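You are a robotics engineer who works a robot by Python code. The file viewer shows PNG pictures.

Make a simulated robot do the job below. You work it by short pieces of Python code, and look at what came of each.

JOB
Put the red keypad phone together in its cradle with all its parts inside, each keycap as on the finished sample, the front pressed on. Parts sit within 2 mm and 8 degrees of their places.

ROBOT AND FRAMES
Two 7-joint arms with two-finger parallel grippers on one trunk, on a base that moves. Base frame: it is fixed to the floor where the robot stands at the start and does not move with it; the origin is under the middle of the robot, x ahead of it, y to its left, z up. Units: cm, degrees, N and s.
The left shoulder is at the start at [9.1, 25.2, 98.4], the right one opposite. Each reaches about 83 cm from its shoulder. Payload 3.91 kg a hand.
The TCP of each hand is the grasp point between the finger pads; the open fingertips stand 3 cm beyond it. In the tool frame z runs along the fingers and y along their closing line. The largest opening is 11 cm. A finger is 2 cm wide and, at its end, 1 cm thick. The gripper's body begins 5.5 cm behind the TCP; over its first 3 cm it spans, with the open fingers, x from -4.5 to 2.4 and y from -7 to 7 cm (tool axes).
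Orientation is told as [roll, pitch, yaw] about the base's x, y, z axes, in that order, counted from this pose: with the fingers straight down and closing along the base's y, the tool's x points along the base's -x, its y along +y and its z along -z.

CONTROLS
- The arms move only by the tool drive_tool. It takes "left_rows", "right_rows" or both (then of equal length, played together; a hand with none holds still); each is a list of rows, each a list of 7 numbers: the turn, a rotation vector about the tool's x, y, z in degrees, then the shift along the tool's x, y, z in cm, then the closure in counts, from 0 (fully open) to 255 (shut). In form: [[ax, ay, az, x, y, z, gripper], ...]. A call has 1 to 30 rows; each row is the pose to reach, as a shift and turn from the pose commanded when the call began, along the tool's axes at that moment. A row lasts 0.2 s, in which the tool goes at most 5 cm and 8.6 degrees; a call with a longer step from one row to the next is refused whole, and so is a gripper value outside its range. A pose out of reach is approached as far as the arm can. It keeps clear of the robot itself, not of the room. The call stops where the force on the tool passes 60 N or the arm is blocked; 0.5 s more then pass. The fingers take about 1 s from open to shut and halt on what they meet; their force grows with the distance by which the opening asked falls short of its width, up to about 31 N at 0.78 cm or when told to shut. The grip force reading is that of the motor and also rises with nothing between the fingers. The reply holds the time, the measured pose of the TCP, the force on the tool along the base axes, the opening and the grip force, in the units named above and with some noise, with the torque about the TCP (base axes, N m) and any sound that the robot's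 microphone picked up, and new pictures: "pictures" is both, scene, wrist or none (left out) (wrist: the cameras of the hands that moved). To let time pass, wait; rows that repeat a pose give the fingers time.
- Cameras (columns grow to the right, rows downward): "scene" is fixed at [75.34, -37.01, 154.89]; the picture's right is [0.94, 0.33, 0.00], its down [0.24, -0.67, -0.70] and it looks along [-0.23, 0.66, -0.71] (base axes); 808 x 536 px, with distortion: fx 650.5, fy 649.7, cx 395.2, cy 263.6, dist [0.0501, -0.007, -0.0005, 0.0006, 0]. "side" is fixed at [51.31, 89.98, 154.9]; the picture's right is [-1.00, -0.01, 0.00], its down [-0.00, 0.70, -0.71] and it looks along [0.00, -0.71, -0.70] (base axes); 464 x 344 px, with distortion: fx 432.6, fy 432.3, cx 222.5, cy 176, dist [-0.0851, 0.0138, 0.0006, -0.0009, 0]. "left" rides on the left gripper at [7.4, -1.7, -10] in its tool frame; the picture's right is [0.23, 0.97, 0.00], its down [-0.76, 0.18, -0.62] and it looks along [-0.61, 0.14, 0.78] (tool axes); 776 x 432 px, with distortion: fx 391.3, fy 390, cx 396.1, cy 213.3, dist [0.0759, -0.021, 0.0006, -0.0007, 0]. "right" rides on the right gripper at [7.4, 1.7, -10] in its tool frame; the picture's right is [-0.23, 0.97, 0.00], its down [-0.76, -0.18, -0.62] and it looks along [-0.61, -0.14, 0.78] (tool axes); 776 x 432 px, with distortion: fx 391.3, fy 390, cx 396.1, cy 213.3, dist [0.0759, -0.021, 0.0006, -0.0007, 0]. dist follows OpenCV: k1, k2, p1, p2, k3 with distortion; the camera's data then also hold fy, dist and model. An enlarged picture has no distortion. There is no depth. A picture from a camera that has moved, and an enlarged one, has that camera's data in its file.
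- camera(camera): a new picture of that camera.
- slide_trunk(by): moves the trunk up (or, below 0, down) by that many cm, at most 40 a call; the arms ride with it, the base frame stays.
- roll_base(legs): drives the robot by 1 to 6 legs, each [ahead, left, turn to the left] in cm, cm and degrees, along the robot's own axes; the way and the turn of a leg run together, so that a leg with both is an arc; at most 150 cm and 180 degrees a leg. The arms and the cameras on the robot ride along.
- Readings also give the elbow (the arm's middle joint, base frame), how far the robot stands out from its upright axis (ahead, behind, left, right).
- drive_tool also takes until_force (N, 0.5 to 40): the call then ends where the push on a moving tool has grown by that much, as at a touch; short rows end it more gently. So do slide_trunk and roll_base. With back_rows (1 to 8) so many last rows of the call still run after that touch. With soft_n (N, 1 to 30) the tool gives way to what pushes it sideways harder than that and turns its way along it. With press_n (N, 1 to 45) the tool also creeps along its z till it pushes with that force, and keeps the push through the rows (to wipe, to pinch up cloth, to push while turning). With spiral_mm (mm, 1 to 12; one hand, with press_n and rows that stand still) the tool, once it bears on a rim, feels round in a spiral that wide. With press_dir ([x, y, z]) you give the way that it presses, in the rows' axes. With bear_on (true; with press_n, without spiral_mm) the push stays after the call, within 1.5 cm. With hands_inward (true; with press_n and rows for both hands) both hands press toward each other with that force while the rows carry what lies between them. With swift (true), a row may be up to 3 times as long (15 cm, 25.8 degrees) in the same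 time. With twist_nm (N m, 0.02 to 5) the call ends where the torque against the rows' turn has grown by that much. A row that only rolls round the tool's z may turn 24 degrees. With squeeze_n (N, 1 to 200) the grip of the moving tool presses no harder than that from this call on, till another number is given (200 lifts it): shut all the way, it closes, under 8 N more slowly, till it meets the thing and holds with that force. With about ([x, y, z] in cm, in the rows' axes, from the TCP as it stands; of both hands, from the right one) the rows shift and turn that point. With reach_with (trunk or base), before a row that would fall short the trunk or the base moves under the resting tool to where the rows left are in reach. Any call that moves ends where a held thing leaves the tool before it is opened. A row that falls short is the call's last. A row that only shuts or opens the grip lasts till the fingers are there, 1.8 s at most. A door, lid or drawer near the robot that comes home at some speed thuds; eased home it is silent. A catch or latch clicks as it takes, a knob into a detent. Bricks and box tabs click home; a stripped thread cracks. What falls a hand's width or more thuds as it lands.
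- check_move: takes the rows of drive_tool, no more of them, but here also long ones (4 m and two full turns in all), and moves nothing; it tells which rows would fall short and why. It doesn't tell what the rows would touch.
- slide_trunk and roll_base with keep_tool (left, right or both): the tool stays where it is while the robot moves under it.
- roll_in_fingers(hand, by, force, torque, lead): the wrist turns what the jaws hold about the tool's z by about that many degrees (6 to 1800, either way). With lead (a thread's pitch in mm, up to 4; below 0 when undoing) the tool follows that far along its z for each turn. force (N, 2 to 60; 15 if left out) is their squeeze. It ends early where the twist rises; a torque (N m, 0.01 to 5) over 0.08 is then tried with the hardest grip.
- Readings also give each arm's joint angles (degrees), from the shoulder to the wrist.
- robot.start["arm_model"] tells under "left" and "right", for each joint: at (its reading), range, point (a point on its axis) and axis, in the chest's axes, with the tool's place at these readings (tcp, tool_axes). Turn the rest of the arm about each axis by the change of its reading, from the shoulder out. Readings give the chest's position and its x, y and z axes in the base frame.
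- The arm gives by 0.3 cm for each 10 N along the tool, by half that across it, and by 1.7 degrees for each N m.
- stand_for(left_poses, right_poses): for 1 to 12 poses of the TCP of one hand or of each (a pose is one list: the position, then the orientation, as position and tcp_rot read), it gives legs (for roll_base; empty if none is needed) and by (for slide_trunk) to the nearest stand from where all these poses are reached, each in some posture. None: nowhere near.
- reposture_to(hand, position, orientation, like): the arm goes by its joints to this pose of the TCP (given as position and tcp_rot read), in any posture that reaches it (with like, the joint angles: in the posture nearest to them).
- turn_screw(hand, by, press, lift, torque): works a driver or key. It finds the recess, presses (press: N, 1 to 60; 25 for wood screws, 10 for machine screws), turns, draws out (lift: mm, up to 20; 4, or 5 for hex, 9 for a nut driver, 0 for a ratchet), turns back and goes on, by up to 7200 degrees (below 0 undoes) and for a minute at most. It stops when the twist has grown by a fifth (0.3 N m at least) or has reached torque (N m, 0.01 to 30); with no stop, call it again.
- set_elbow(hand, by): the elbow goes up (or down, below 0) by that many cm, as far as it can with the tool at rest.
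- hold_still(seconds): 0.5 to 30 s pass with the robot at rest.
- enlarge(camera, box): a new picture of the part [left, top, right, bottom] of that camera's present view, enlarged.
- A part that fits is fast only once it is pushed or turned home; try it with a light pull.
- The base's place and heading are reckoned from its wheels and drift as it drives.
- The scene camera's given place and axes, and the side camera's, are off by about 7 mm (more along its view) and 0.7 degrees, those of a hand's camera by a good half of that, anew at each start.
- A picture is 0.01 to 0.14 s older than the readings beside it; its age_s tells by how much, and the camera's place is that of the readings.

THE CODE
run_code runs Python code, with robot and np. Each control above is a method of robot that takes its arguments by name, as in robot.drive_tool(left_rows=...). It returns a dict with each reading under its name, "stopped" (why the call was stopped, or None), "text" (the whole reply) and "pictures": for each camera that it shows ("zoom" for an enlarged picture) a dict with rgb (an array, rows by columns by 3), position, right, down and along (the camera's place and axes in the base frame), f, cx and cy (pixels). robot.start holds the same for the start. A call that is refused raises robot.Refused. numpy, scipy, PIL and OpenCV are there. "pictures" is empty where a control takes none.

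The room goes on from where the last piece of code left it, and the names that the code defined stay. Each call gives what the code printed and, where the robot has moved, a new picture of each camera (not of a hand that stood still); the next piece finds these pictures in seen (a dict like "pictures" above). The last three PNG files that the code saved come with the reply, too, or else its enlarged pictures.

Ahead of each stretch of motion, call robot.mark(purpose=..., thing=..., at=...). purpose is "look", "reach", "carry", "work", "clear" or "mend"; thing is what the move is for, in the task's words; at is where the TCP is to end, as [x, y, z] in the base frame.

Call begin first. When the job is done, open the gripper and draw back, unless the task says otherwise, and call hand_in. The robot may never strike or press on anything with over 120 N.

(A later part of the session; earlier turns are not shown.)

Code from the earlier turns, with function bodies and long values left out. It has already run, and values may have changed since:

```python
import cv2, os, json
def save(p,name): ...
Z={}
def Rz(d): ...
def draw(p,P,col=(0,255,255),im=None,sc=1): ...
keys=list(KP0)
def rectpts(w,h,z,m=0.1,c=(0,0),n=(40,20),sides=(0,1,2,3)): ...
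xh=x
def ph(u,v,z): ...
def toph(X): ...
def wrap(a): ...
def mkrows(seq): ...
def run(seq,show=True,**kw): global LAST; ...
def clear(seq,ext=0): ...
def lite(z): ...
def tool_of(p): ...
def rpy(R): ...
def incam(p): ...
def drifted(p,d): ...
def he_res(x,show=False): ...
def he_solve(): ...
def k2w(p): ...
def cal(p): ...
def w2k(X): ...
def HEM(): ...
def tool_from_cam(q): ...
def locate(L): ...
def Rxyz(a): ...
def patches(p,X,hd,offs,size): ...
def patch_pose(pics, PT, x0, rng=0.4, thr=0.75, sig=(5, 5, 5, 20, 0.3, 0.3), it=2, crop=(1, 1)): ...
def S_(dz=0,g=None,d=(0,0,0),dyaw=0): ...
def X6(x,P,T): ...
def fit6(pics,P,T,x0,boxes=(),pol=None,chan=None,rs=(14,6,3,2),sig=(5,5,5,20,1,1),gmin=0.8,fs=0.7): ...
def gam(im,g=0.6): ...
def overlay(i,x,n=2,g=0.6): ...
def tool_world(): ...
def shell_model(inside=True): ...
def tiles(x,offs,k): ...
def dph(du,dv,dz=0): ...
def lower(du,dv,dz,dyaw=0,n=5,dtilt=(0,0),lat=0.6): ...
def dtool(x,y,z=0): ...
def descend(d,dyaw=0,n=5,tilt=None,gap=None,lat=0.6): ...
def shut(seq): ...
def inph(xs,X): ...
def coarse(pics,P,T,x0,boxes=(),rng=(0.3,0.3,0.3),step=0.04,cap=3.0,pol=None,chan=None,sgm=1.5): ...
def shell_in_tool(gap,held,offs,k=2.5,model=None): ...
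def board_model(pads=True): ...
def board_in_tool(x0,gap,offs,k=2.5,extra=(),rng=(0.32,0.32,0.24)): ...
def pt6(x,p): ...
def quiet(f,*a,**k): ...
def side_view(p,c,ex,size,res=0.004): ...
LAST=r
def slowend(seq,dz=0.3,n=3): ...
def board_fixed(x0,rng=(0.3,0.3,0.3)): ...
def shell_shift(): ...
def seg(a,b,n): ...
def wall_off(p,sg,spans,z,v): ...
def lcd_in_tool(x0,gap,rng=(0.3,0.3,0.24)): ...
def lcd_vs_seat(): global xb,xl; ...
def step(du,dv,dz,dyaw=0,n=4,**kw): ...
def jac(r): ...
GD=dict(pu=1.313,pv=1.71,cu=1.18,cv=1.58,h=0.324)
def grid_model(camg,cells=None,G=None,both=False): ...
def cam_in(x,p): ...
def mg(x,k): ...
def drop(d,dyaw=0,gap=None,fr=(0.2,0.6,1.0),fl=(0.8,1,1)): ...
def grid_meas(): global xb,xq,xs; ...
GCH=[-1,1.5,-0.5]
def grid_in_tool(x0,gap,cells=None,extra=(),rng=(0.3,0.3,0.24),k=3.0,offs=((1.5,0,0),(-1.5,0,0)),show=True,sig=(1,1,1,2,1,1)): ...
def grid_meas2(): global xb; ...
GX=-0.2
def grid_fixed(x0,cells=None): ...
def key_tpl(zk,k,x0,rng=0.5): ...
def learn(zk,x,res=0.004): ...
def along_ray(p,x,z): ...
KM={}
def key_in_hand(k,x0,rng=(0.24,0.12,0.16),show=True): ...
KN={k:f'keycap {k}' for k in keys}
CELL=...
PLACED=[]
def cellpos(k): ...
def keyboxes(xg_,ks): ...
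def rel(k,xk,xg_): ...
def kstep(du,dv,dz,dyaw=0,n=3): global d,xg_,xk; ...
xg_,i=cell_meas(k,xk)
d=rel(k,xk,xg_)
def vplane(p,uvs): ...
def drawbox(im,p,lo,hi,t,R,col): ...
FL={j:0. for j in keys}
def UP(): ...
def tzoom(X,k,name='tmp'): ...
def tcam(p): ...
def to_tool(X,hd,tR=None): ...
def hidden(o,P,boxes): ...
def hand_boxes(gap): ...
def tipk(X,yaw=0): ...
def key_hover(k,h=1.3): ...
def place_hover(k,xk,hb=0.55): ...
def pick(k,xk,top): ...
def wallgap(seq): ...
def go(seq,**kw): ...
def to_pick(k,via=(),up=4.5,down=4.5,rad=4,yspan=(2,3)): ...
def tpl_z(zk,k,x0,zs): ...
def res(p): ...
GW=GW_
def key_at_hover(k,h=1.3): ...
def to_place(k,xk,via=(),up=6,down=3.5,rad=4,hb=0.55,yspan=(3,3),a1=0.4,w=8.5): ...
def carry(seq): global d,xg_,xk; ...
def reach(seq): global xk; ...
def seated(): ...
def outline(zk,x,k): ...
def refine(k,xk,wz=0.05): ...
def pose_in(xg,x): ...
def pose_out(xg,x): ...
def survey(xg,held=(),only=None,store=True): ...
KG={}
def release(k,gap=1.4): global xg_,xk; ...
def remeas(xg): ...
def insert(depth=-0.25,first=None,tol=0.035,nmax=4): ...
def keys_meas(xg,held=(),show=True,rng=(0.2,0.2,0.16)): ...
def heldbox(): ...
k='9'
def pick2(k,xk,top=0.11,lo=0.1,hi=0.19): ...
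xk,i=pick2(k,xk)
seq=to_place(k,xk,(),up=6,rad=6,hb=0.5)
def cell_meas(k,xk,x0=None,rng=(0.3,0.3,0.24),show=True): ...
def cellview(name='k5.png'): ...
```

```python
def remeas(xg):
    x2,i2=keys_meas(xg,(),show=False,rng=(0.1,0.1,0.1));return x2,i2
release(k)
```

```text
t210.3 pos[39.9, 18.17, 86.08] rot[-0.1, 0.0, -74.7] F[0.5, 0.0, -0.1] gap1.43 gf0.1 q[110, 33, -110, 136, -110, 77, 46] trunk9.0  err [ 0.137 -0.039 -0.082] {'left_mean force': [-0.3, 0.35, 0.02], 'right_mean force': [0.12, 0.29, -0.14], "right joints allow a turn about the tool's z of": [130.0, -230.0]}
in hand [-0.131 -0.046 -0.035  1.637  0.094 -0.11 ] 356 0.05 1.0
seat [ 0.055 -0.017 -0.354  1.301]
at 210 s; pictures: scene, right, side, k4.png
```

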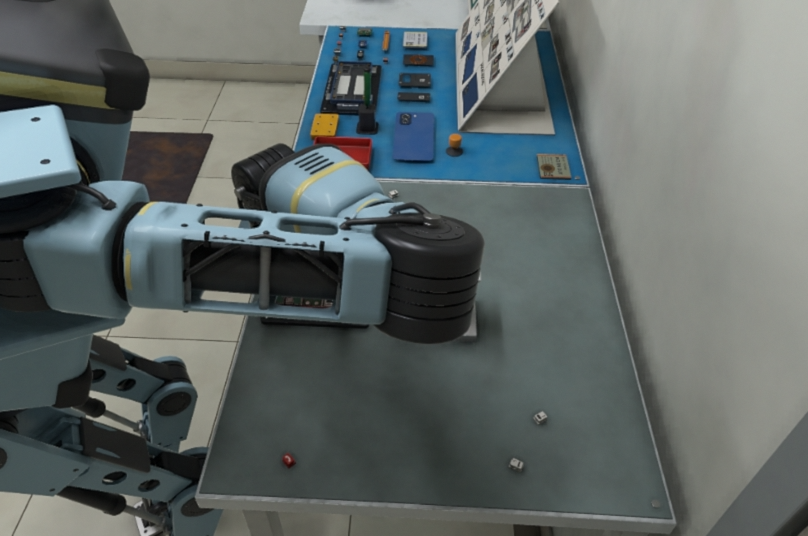

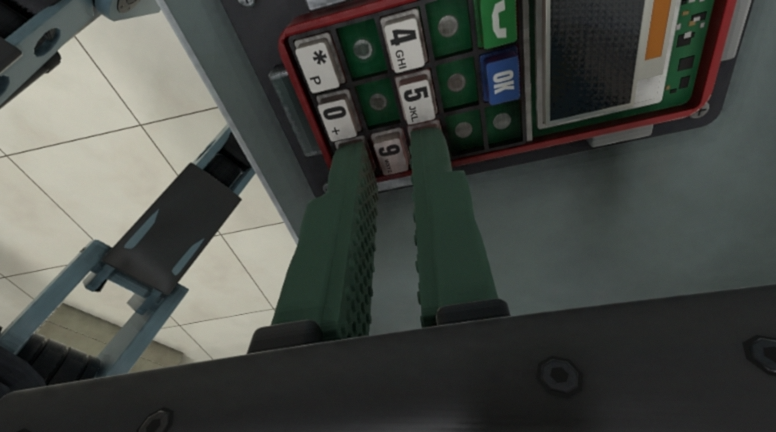

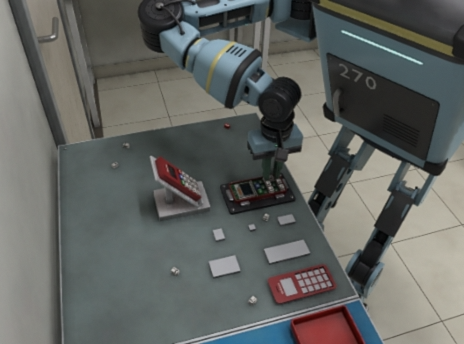

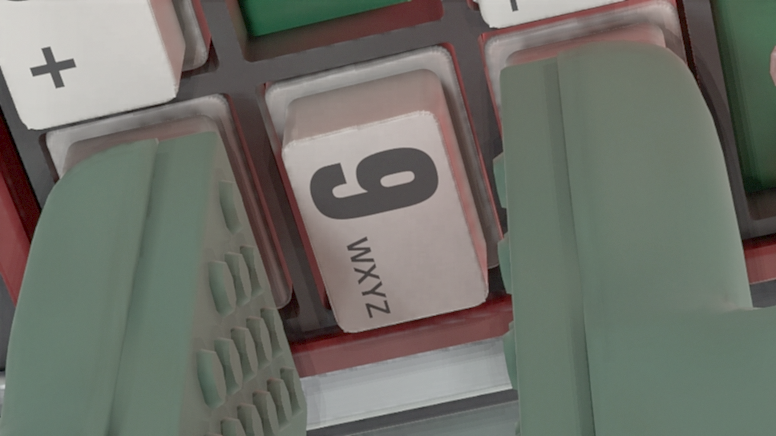

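```python
def resurvey():
    cells=[CELL[j] for j in keys if j not in PLACED]
    x0=np.r_[xg_[:4],to_tool(GW[:3],GW[3])[4:]]
    x1,i=grid_in_tool(x0,LAST['right_finger_gap']+0.04,cells,keyboxes(x0,PLACED),rng=(0.06,0.06,0.06),k=3.0,offs=((1.6,0.3,0),(-1.6,0.3,0)),sig=(1,1,1,0.5,0.15,0.15))
    if i['n']>100 and i['inl']>0.78:
        for j in KG: KG[j]=KG[j][-1:]
        survey(x1)
    else: survey(xg_,only=[k])
resurvey()
k='8'
for via in [(),(ph(5,-8,89),),(ph(9,-13,89),),(ph(12,-16,89),)]:
    seq=to_pick(k,via,rad=8);tx=robot.check_move(right_rows=mkrows(seq))['text'];print(len(seq),clear(seq),tx[:100])
    if 'every' in tx and clear(seq)>2.5: break
reach(seq);xk=refine(k,xk,0.04)
```

```text
grid [-1.863  1.241 -0.558 90.706 -0.139 -0.207] 192 188 0.3 0.84
green vis 1.00 [-0.016 -0.011  0.497  0.094 -0.478 -0.62 ] 351 1.0
ok vis 1.00 [ 0.    -0.02   0.48   0.269 -0.004 -0.134] 356 1.0
5 vis 1.00 [-0.022 -0.025  0.503  0.208 -0.067  0.171] 356 1.0
4 vis 1.00 [-0.021 -0.021  0.551  0.442  0.749  0.656] 356 1.0
* vis 1.00 [-0.042 -0.021  0.519  0.274 -0.465  0.444] 356 1.0
0 vis 1.00 [-0.043 -0.02   0.492 -0.26   0.115  0.376] 356 1.0
9 vis 1.00 [ 0.007 -0.008  0.523  0.934 -0.129  0.032] 356 1.0
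20 1.54 every row is in reach
20 2.15 every row is in reach
20 3.28 every row is in reach
t214.8 pos[78.31, 12.3, 85.38] rot[0.1, 0.0, 48.8] F[-0.3, -0.2, -0.5] gap1.95 gf0.0 q[116, 60, -114, 85, -87, 68, -159] trunk9.0  err [0.079 0.072 0.054] {"right joints allow a turn about the tool's z of": [330.0, -10.0]}
8 tpl 0.969 [-0.232 -0.074 -1.364  0.255] z cmd/read/(map)/scale [-1.3, -1.39, -1.37]
outline z -1.312 inl 0.93 diff [ 0.001  0.    -0.368]
at 215 s; pictures: scene, right, side, k1.png
```

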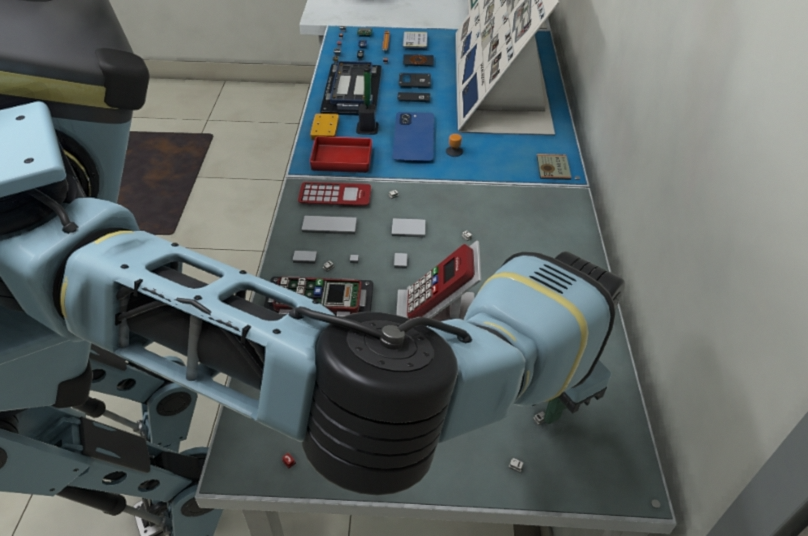

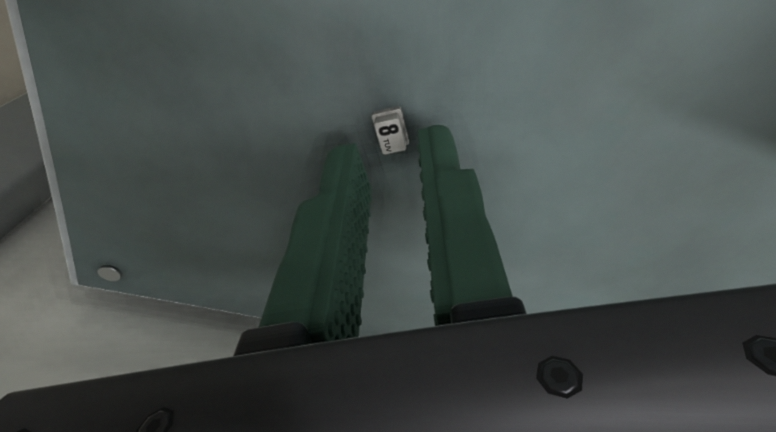

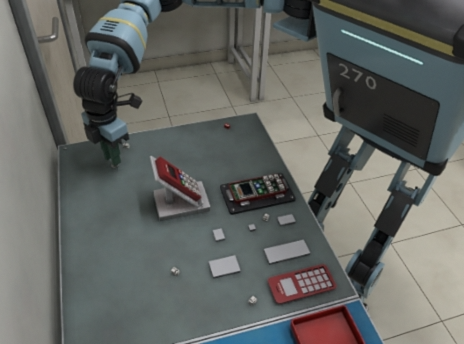

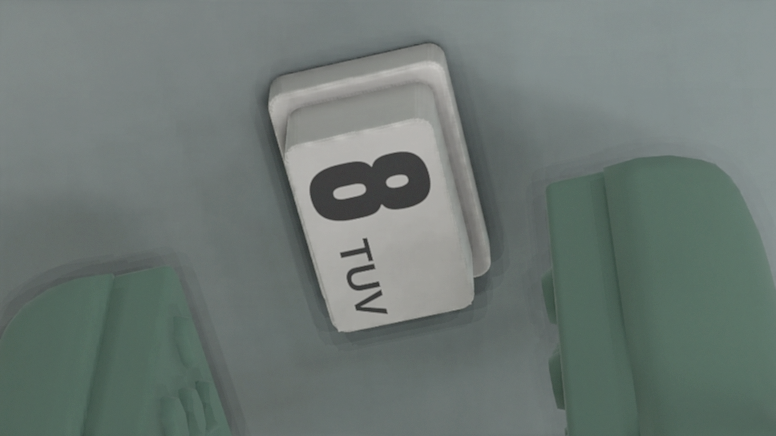

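```python
def pick2(k,xk,top=0.075,lo=0.065,hi=0.16):
    yw=wrap(xk[3]-FL[k]);d=xk[:3]-Rz(yw)@[GX,0,0]
    seq=drop(dtool(d[0],d[1],d[2]-top),yw,1.6,fr=(0.15,0.5,0.85,1.0),fl=(0.7,1,1,1))
    robot.mark(purpose='reach',thing=KN[k],at=[float(a) for a in seq[-1][0]])
    r=run(seq,squeeze_n=10);x,i=key_in_hand(k,np.array([GX,0,top,FL[k],0,0]),rng=(0.24,0.16,0.24))
    if lo<=x[2]<=hi: seq=[S_(0,255)]
    else:
        s_=S_(x[2]-0.11);seq=[s_,s_[:3]+(255,)]
    r=run(seq,squeeze_n=10)
    x,i=key_in_hand(k,np.array([x[0],0,0.14,FL[k],0,0]),rng=(0.12,0.08,0.16));save(gam(Z['r_key2']['rgb']),'k1.png')
    assert i['inl']>0.8 and 0.7<LAST['right_finger_gap']<1.0 and x[2]>0.09 and max(abs(x[4]),abs(x[5]))<3
    return x,i
xk,i=pick2(k,xk)
OFFK=(-0.225,-0.02,0)
seq=to_place(k,xk,(ph(9,-13,89),),up=6,rad=8,hb=0.5);print(len(seq),clear(seq))
i=carry(seq)
```

```text
t215.8 pos[78.44, 12.25, 83.84] rot[0.1, 0.0, 48.9] F[0.1, 0.3, 0.7] gap1.56 gf0.1 q[114, 59, -114, 83, -87, 66, -159] trunk9.0  err [ 0.181  0.099 -0.063] {"right joints allow a turn about the tool's z of": [330.0, -10.0]}
in hand [-0.239 -0.011  0.185  0.039  0.001 -0.025] 356 0.04 1.0
t216.7 pos[78.43, 12.21, 83.85] rot[0.1, 0.0, 48.9] F[-0.4, -0.2, 0.3] gap0.81 gf18.1 q[114, 59, -114, 84, -87, 66, -159] trunk9.0  err [ 0.171  0.059 -0.128] {"right joints allow a turn about the tool's z of": [330.0, -10.0]}
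in hand [-0.193 -0.018  0.137  0.268  0.206 -0.086] 322 0.07 1.0
22 3.39
t221.4 pos[39.43, 19.81, 86.86] rot[-0.2, 0.0, -74.7] F[0.1, 0.3, -0.8] gap0.81 gf18.0 q[111, 30, -109, 134, -107, 77, 46] trunk9.0  err [0.131 0.035 0.013] {"right joints allow a turn about the tool's z of": [130.0, -220.0]}
in hand [-0.196 -0.017  0.141  0.328  0.211 -0.061] 322 0.1 1.0
  by keys [ 0.011  0.012  0.558 -0.304] 1430 1.0 by cells [ 0.007  0.007  0.544 -0.347] 183 0.92
REL [ 0.009  0.01   0.551 -0.325]
at 221 s; pictures: scene, right, side, k1.png, k2.png
```

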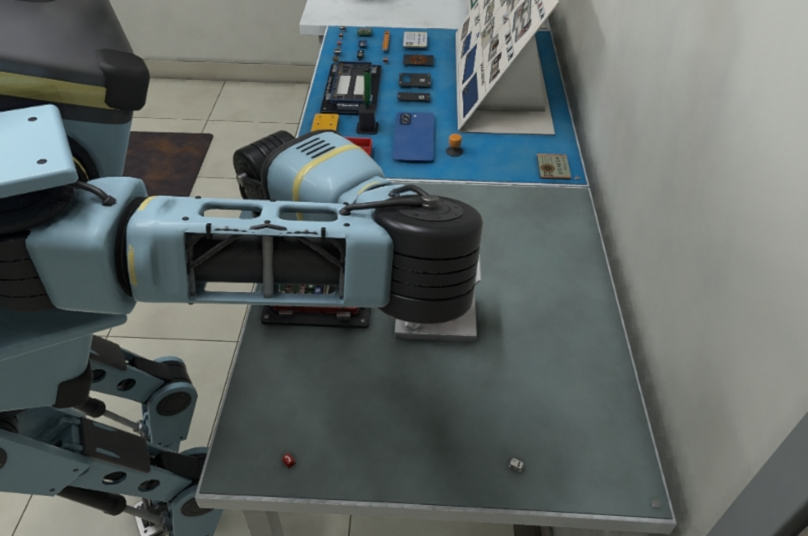

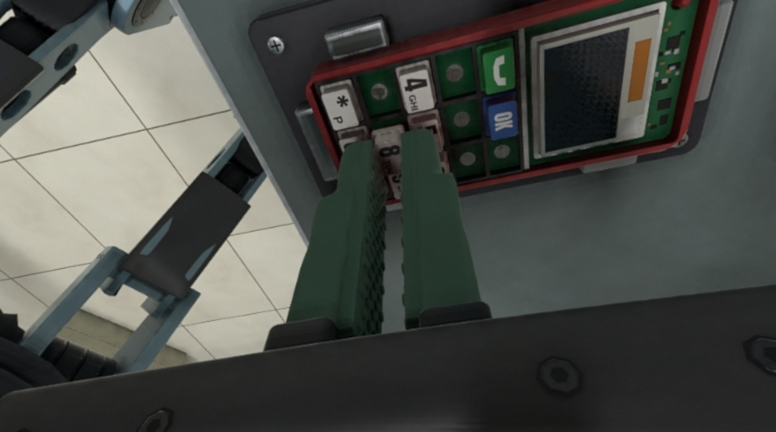

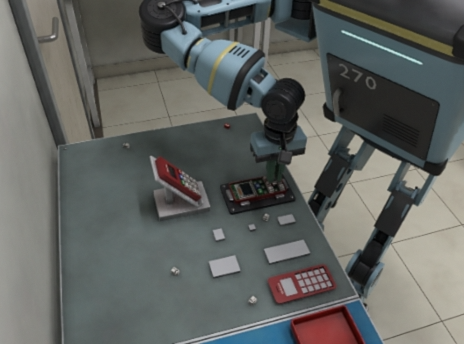

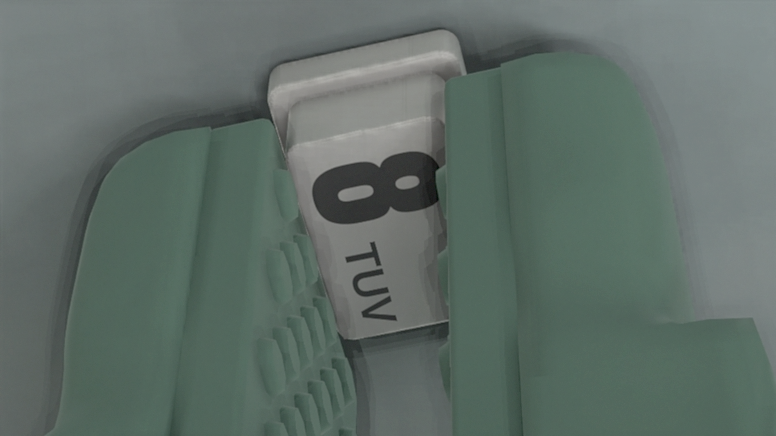

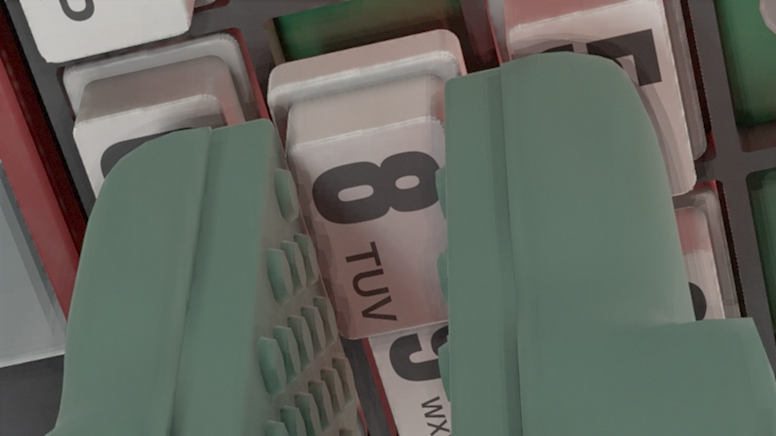

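```python
def enter():
    depth=max(-0.22,xk[2]-0.305)
    kstep(-0.4*d[0],-0.4*d[1],depth-d[2],0,n=4)
kstep(-0.005,-0.01,-0.42,0)
if max(abs(d[0]),abs(d[1]))<0.036: enter()
```

```text
by keys [-0.033  0.045  0.04  -0.247] 1349 1.0 by cells [-0.035  0.043  0.044 -0.307] 168 0.9
cmd [-0.005 -0.01  -0.42   0.   ] REL [-0.034  0.044  0.042 -0.277] F [-0.042 -0.508  0.4  ] key [-0.196 -0.017  0.139  0.325  0.205 -0.072] 1.0 grid 1349 1.0 [-0.232 -0.311]
at 222 s; pictures: scene, right, side, k3.png
```

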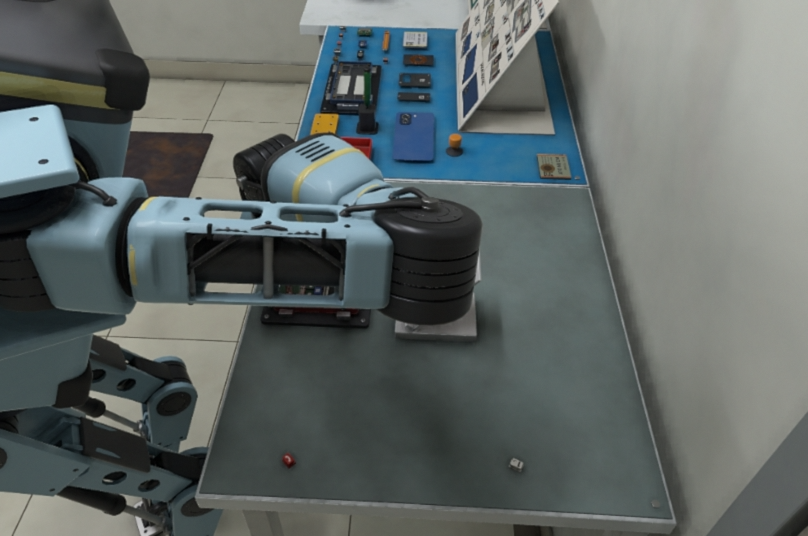

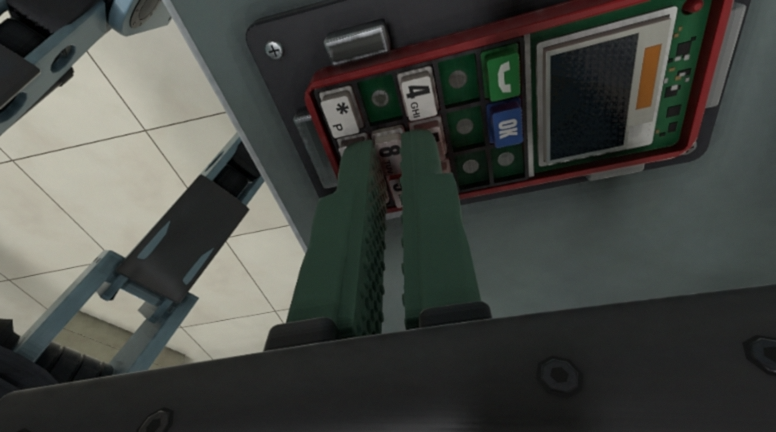

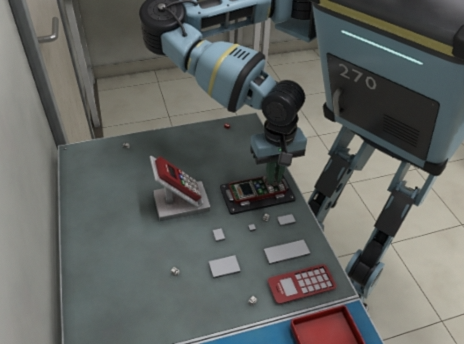

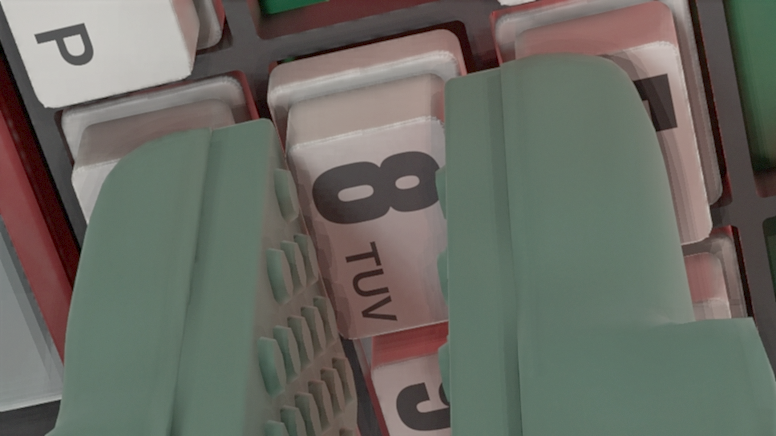

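```python
kstep(0.015,-0.04,-0.19,0,n=5)
```

```text
by keys [-0.005 -0.07  -0.067 -0.3  ] 1359 0.99 by cells [-0.007 -0.071 -0.058 -0.324] 176 0.91
cmd [ 0.015 -0.04  -0.19   0.   ] REL [-0.006 -0.07  -0.062 -0.312] F [-0.124 -0.068 -0.8  ] key [-0.196 -0.017  0.14   0.324  0.211 -0.077] 1.0 grid 1359 0.99 [-0.273 -0.35 ]
at 223 s; pictures: scene, side, k3.png
```

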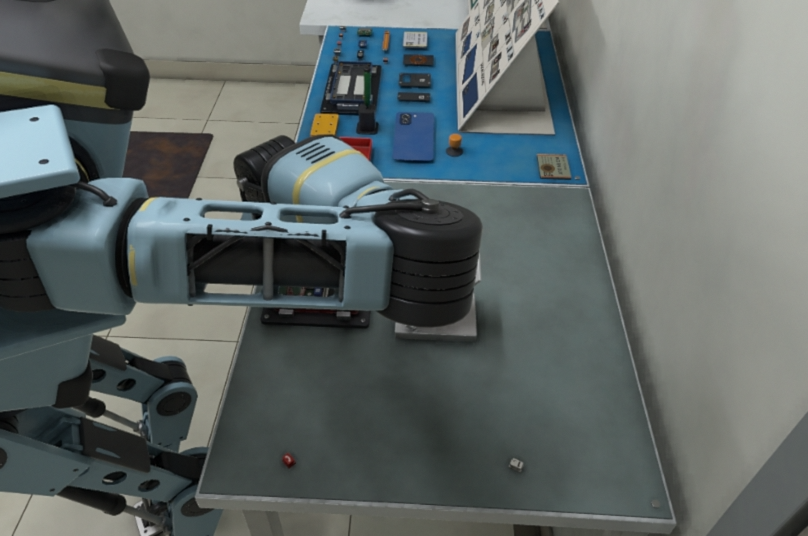

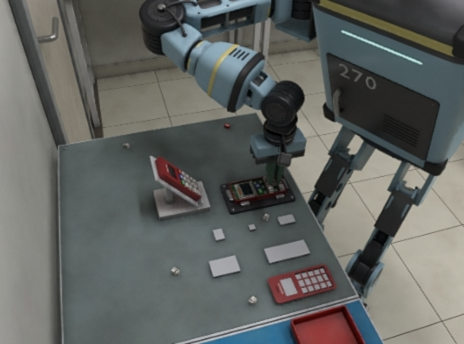

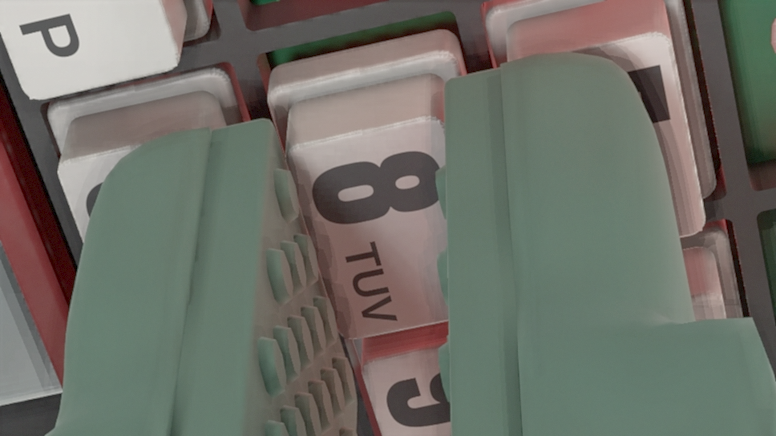

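```python
kstep(0.0,0.03,-0.1,0,n=4)
```

```text
by keys [-0.012 -0.065 -0.137 -0.282] 1316 0.99 by cells [-0.014 -0.013 -0.072 -0.364] 165 0.84
cmd [ 0.    0.03 -0.1   0.  ] REL [-0.013 -0.039 -0.104 -0.323] F [0.467 0.177 0.2  ] key [-0.196 -0.018  0.142  0.323  0.36  -0.369] 1.0 grid 1316 0.99 [-0.376 -0.604]
at 224 s; pictures: scene, side, k3.png
```

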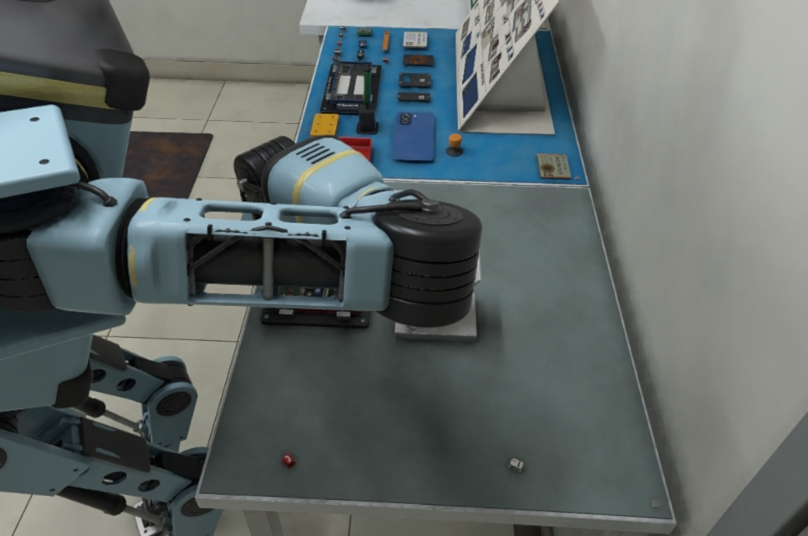

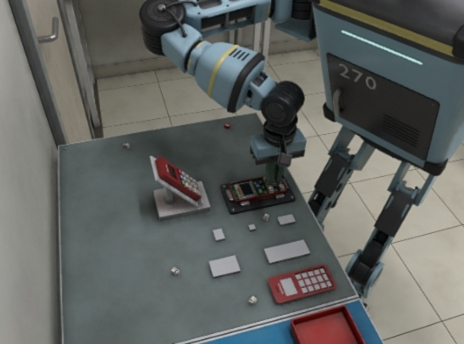

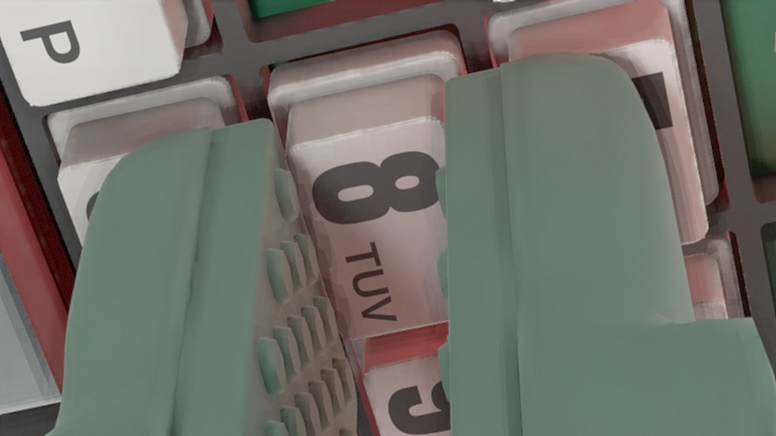

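```python
x2,i2=keys_meas(xg_,heldbox())
cells=[CELL[j] for j in keys if j not in PLACED]
x1,i=grid_in_tool(np.r_[xg_[:4],-0.2,-0.3],0.87,cells,heldbox()+keyboxes(xg_,PLACED),rng=(0.1,0.1,0.1),k=3.0,offs=((1.6,0.3,0),(-1.6,0.3,0)),sig=(1,1,1,0.5,0.15,0.15))
print(rel(k,xk,x2),rel(k,xk,x1))
save(overlay(i,x1,1),'k5.png')
zz=robot.enlarge(camera='right',box=[300,50,494,158])['pictures']['zoom'];save(gam(zz['rgb']),'k6.png')
```

```text
keys [-0.27   1.311 -0.594 90.607 -0.448 -0.322] 1324 0.13 1.0
grid [-0.228  1.314 -0.626 90.698 -0.266 -0.748] 166 168 0.24 0.88
[-0.012 -0.065 -0.137 -0.283] [-0.014 -0.021 -0.095 -0.374]
at 224 s; pictures: k5.png, k6.png
```

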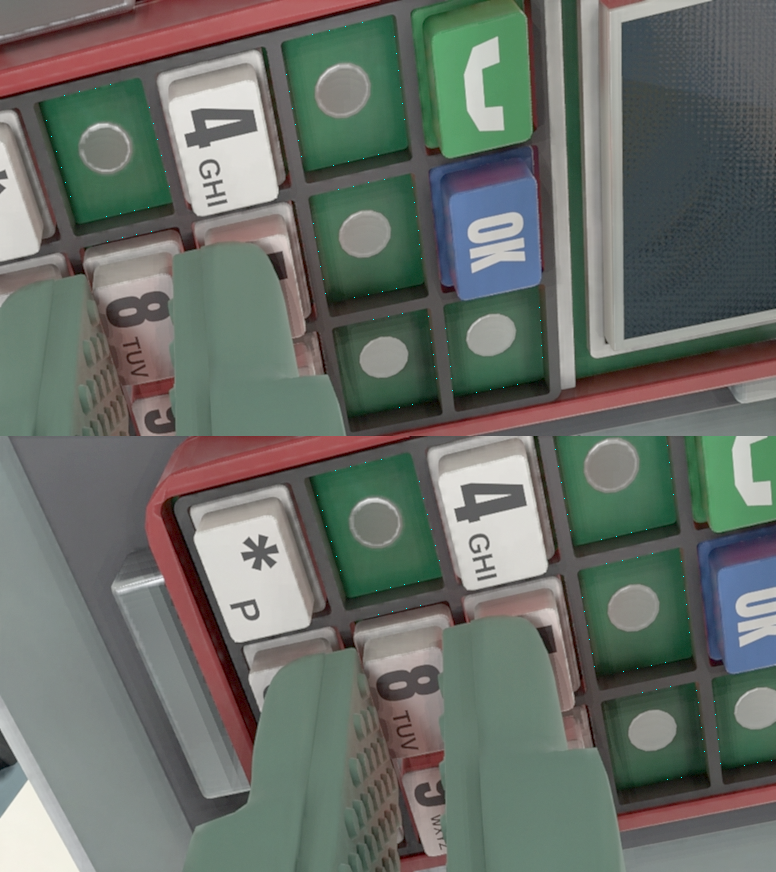

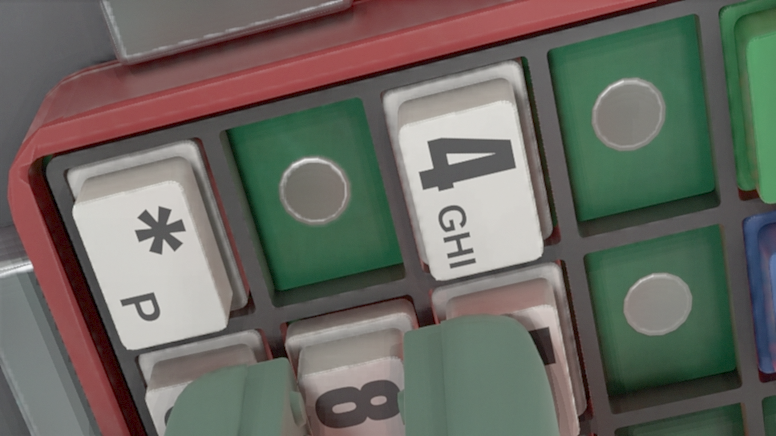

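```python
release(k);resurvey()
```

```text
t224.9 pos[39.42, 19.72, 86.22] rot[0.0, 0.1, -74.6] F[-0.7, -0.3, -0.7] gap1.44 gf0.1 q[110, 30, -110, 134, -108, 76, 46] trunk9.0  err [ 0.106 -0.038  0.083] {'left_mean force': [0.14, 0.05, 0.14], 'right_mean force': [-0.14, 0.37, 0.16], "right joints allow a turn about the tool's z of": [130.0, -230.0]}
in hand [-0.211 -0.015 -0.07   0.808  0.296 -0.069] 356 0.07 1.0
seat [-0.012 -0.045 -0.373  0.202]
grid [-0.219  1.314 -0.639 90.702 -0.129 -1.072] 155 149 0.23 0.81
green vis 1.00 [-0.006  0.044  0.542  0.078 -1.229 -0.389] 356 1.0
ok vis 1.00 [ 0.009  0.035  0.528  0.207 -0.913 -0.18 ] 356 1.0
4 vis 1.00 [-0.011  0.034  0.612  0.371 -0.412  0.2  ] 356 1.0
* vis 1.00 [-0.032  0.037  0.63   0.12  -1.228  0.136] 356 1.0
9 vis 0.92 [ 0.012  0.043  0.615  0.819 -0.99  -0.077] 328 1.0
8 vis 1.00 [-0.006  0.005  0.593  0.106 -0.784  0.053] 356 1.0
at 225 s; pictures: scene, right, side, k4.png
```

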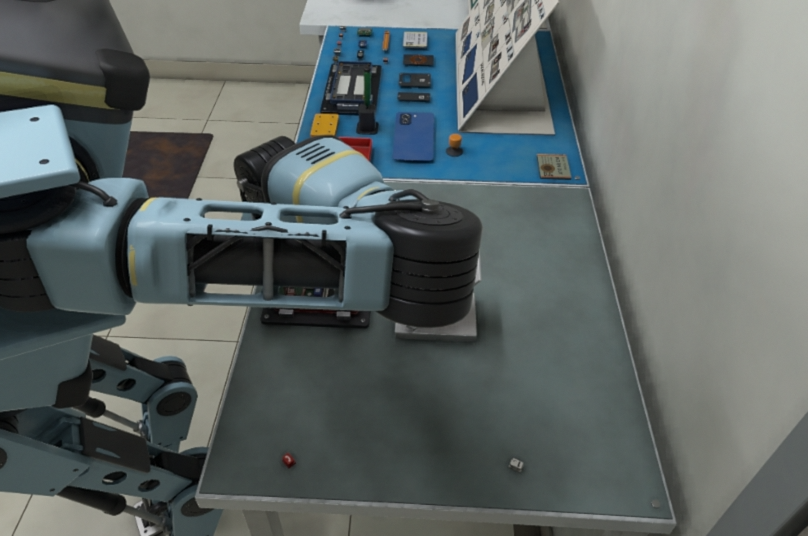

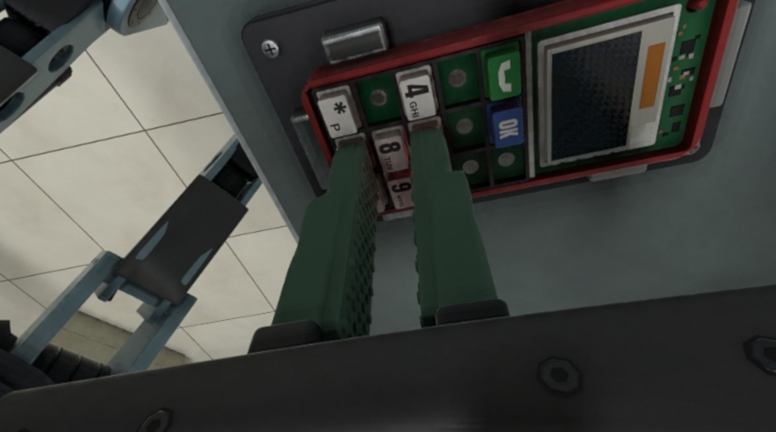

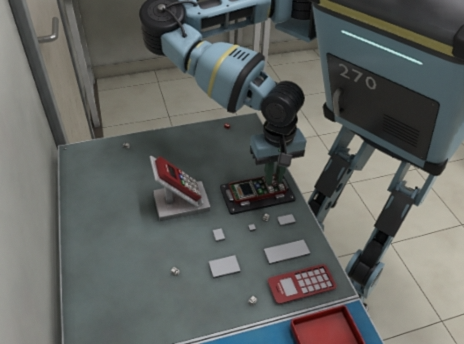

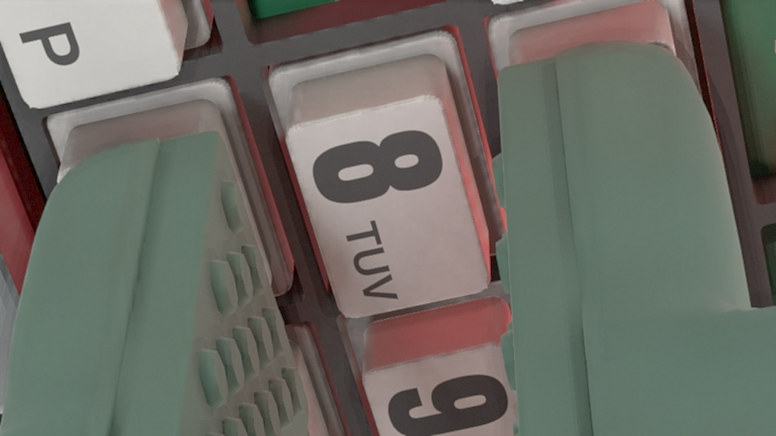

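```python
for j in ['green','ok','4','*','9','8']: KG[j]=KG[j][:-1]
del KG['8']
def cells_given(x2,gap,held=()):
    cells=[CELL[j] for j in keys if j not in PLACED]
    pics=tiles(x2,((1.6,0.3,0),(-1.6,0.3,0)),3.0);Pg,Tg=grid_model(cam_in(x2,pics[0]),cells);bx=hand_boxes(gap)+list(held)+keyboxes(x2,PLACED)
    x1=coarse(pics,Pg,Tg,x2,bx,rng=(0.08,0.08,0),step=0.02,pol=1,chan=GCH,cap=1.5)
    return fit6(pics,Pg,Tg,x1,bx,pol=1,chan=GCH,rs=(3,2,2),sig=(1,1,0.001,0.1,0.002,0.002),gmin=1.0)
def cell_meas(k,xk,x0=None,rng=(0.3,0.3,0.24),show=True):
    x0=to_tool(GW[:3],GW[3]) if x0 is None else x0
    held=[((xk[0]-0.78,-0.57,xk[2]-0.92),(xk[0]+0.78,0.57,xk[2]+0.02))]
    x2,i2=keys_meas(x0,held,show=False,rng=rng)
    try: x1,i=cells_given(x2,0.87,held)
    except Exception as e: x1,i=x2,dict(n=0,inl=0)
    w_=0.6 if (i['n']>50 and i['inl']>0.75) else 0.
    print('  by keys',rel(k,xk,x2),i2['n'],round(i2['inl'],2),'by cells',rel(k,xk,x1),i['n'],round(i['inl'],2))
    return x2*(1-w_)+x1*w_,i2
def resurvey():
    x2,i2=keys_meas(xg_,(),rng=(0.1,0.1,0.1));x1,i=cells_given(x2,LAST['right_finger_gap']+0.04);dl=pose_in(x1,x2);print('keys in frame',dl,i['n'],round(i['inl'],2))
    if not(i['n']>60 and i['inl']>0.75): x1=x2;dl=np.zeros(6)
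    for j in KG: KG[j]=[pose_out(dl,np.mean(KG[j],0))]
    survey(x1)
resurvey()
k='7'
for via in [(),(ph(3,10,89),)]:
    seq=to_pick(k,via,rad=6);tx=robot.check_move(right_rows=mkrows(seq))['text'];print(len(seq),clear(seq),tx[:100])
    if 'every' in tx and clear(seq)>2.5: break
print(toph(np.r_[xh[:2],81]))
```

```text
keys [-0.279  1.313 -0.556 90.658 -0.353 -0.403] 1532 0.15 0.99
keys in frame [ 0.003  0.03   0.001 -0.008 -0.    -0.   ] 151 0.83
green vis 1.00 [-0.01   0.012  0.491  0.1   -0.485 -0.236] 356 1.0
ok vis 1.00 [ 0.005  0.004  0.475  0.241 -0.237  0.037] 356 1.0
4 vis 1.00 [-0.017  0.002  0.535  0.407  0.262  0.416] 356 1.0
* vis 1.00 [-0.035  0.006  0.528  0.126 -0.512  0.663] 356 1.0
9 vis 0.93 [ 0.008  0.008  0.509  0.859 -0.317  0.119] 327 0.99
8 vis 1.00 [-0.01  -0.026  0.495  0.139 -0.08   0.277] 356 1.0
14 11.04 every row is in reach
[-3.009 25.352 81.   ]
at 225 s; pictures: scene, side, 985_zoom.png, 986_zoom.png, 987_zoom.png
```

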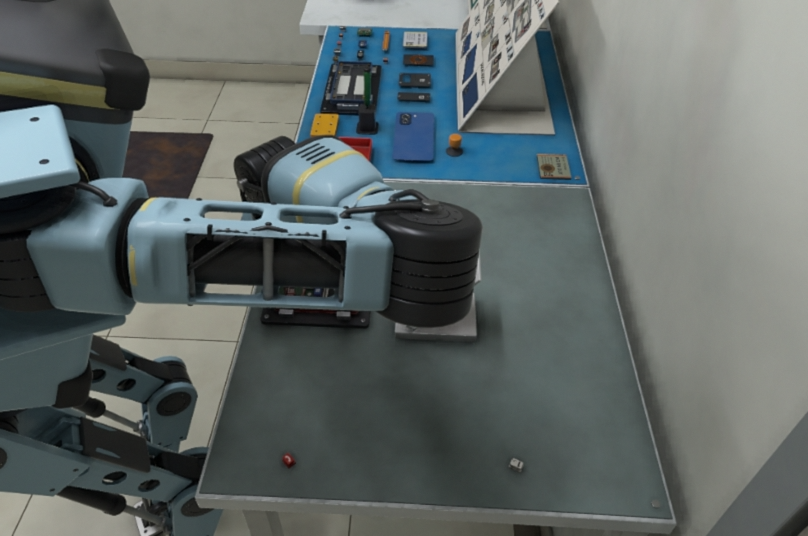

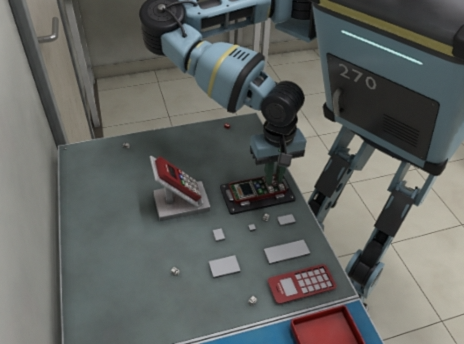

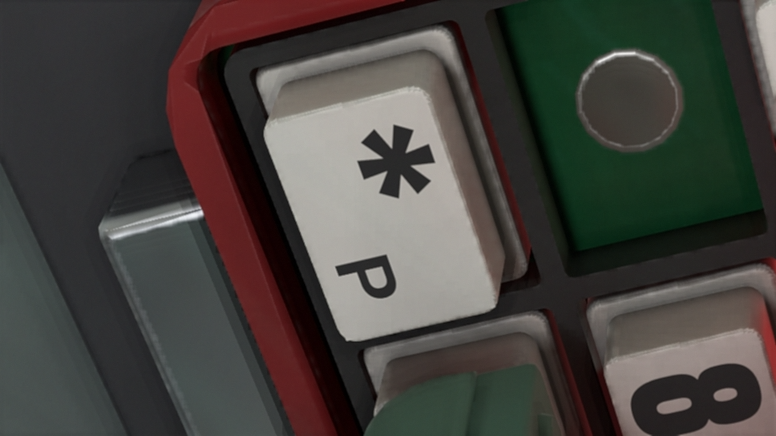

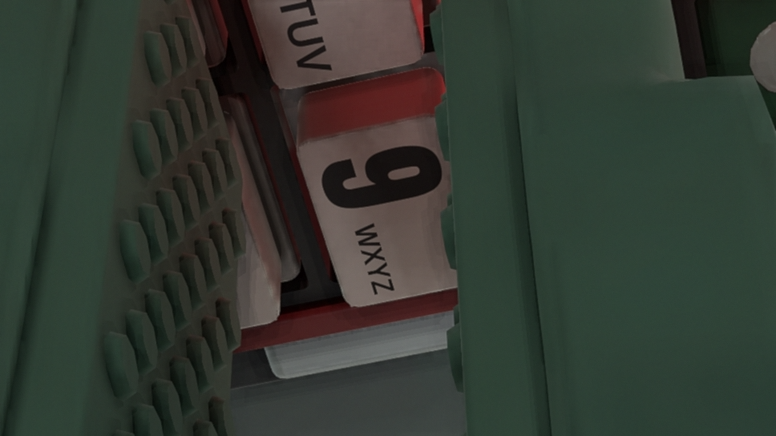

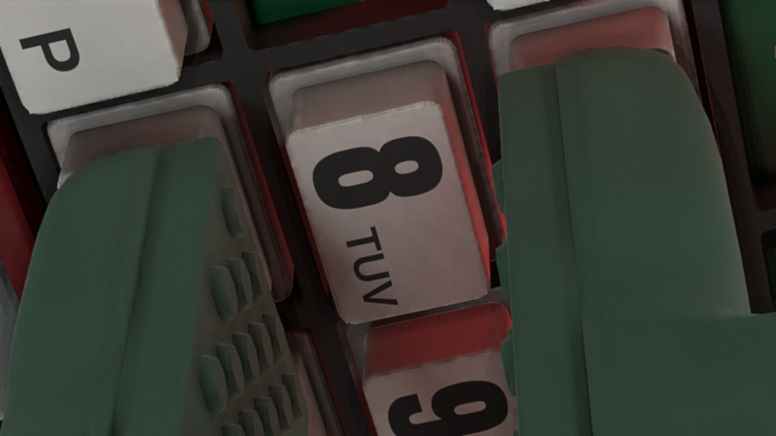

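```python
reach(seq);xk=refine(k,xk,0.04)
GW_=grid_fixed(GW,cells=[CELL[j] for j in keys if j not in PLACED])
```

```text
t228.5 pos[45.39, 48.8, 85.45] rot[-0.4, -0.1, -130.6] F[0.3, 0.4, 0.7] gap2.01 gf0.0 q[106, -5, -100, 55, -91, 78, 57] trunk9.0  err [ 0.067 -0.028  0.098] {"right joints allow a turn about the tool's z of": [110.0, -220.0]}
7 tpl 0.911 [-0.16  -0.171 -1.383  0.185] z cmd/read/(map)/scale [-1.3, -1.34, -1.45]
outline z -1.641 inl 0.94 diff [-0.009 -0.019 -0.031]
grid fixed [-2.499 -0.133 82.725] -0.018873532059629383 107 200 0.2
at 228 s; pictures: scene, right, side, k1.png
```

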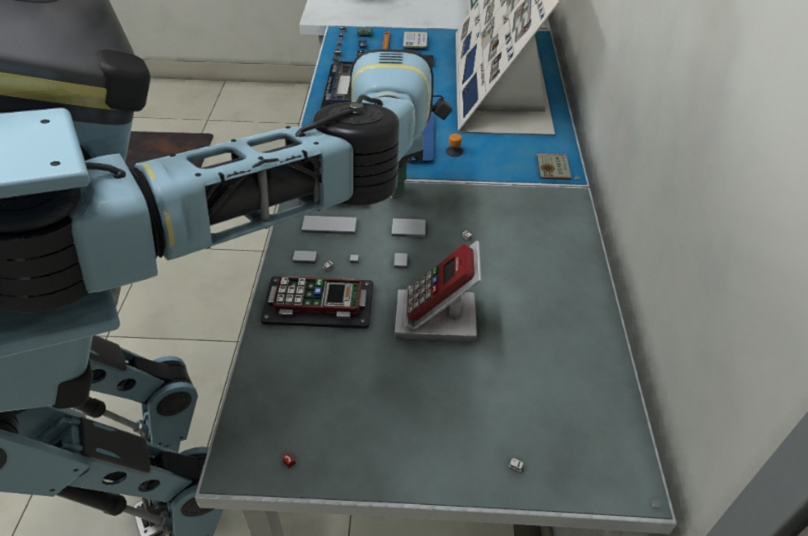

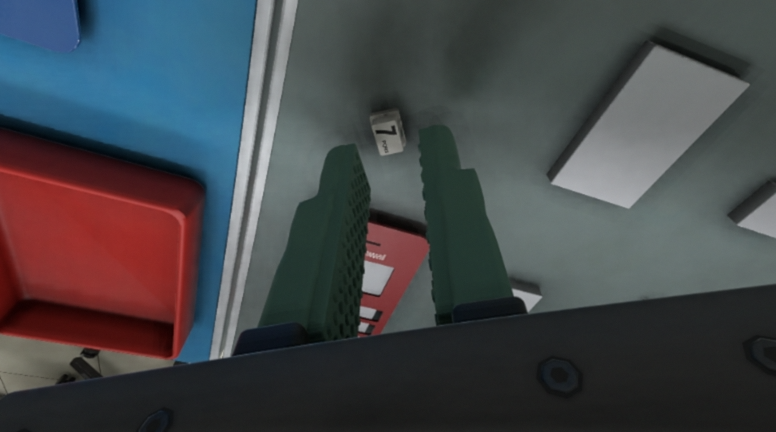

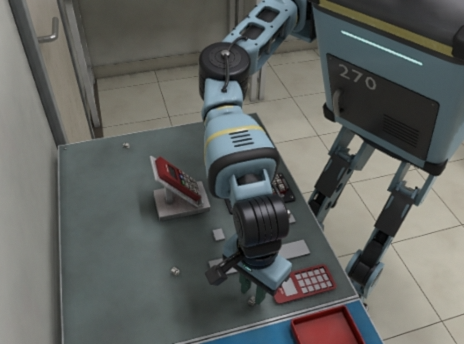

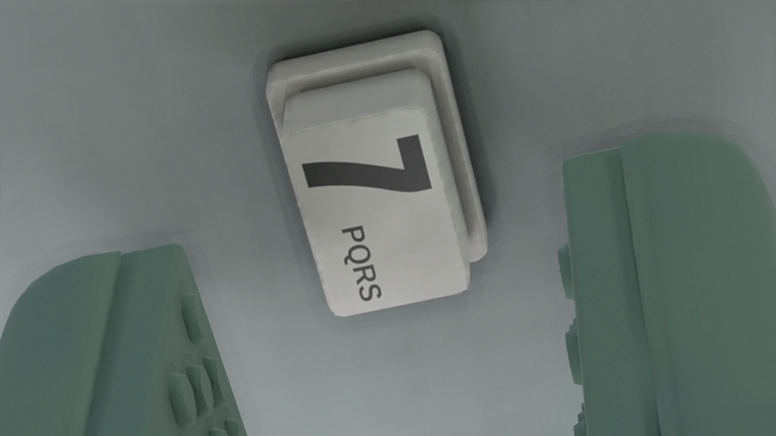

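```python
zk=tcam(Z['r_key']);xk=along_ray(zk,xk,-1.36);xk[:2]+=[-0.004,-0.008];KM[k]=learn(zk,xk)
xk,i=pick2(k,xk)
OFFK=(-0.22,-0.045,0)
seq=to_place(k,xk,(),up=6,rad=6,hb=0.55);print(len(seq),clear(seq))
i=carry(seq)
```

```text
t230.1 pos[45.36, 48.92, 84.03] rot[-0.3, -0.1, -130.2] F[-0.2, -0.3, 0.5] gap1.65 gf0.0 q[104, -6, -100, 53, -92, 76, 56] trunk9.0  err [ 0.185 -0.004  0.113] {"right joints allow a turn about the tool's z of": [110.0, -220.0]}
in hand [-0.17  -0.027  0.038 -0.286 -0.073  0.029] 356 0.05 1.0
t230.9 pos[45.3, 48.95, 83.84] rot[-0.3, -0.1, -130.1] F[-0.1, 0.9, 0.1] gap0.86 gf12.4 q[104, -6, -100, 53, -92, 76, 56] trunk9.0  err [ 0.125  0.026 -0.005] {"right joints allow a turn about the tool's z of": [110.0, -220.0]}
in hand [-0.174 -0.005  0.107  0.152 -0.09  -0.119] 321 0.05 1.0
16 12.28
t234.5 pos[38.92, 21.37, 86.9] rot[0.0, 0.0, -74.4] F[0.6, 0.9, -0.4] gap0.86 gf12.1 q[111, 28, -108, 131, -106, 77, 46] trunk9.0  err [ 0.09  -0.043 -0.027] {"right joints allow a turn about the tool's z of": [130.0, -220.0]}
in hand [-0.178 -0.004  0.115  0.326 -0.04  -0.069] 322 0.06 1.0
  by keys [-0.066  0.015  0.559 -0.025] 928 0.96 by cells [-0.067  0.014  0.56  -0.092] 130 0.92
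REL [-0.066  0.014  0.56  -0.065]
at 234 s; pictures: scene, right, side, k1.png, k2.png
```

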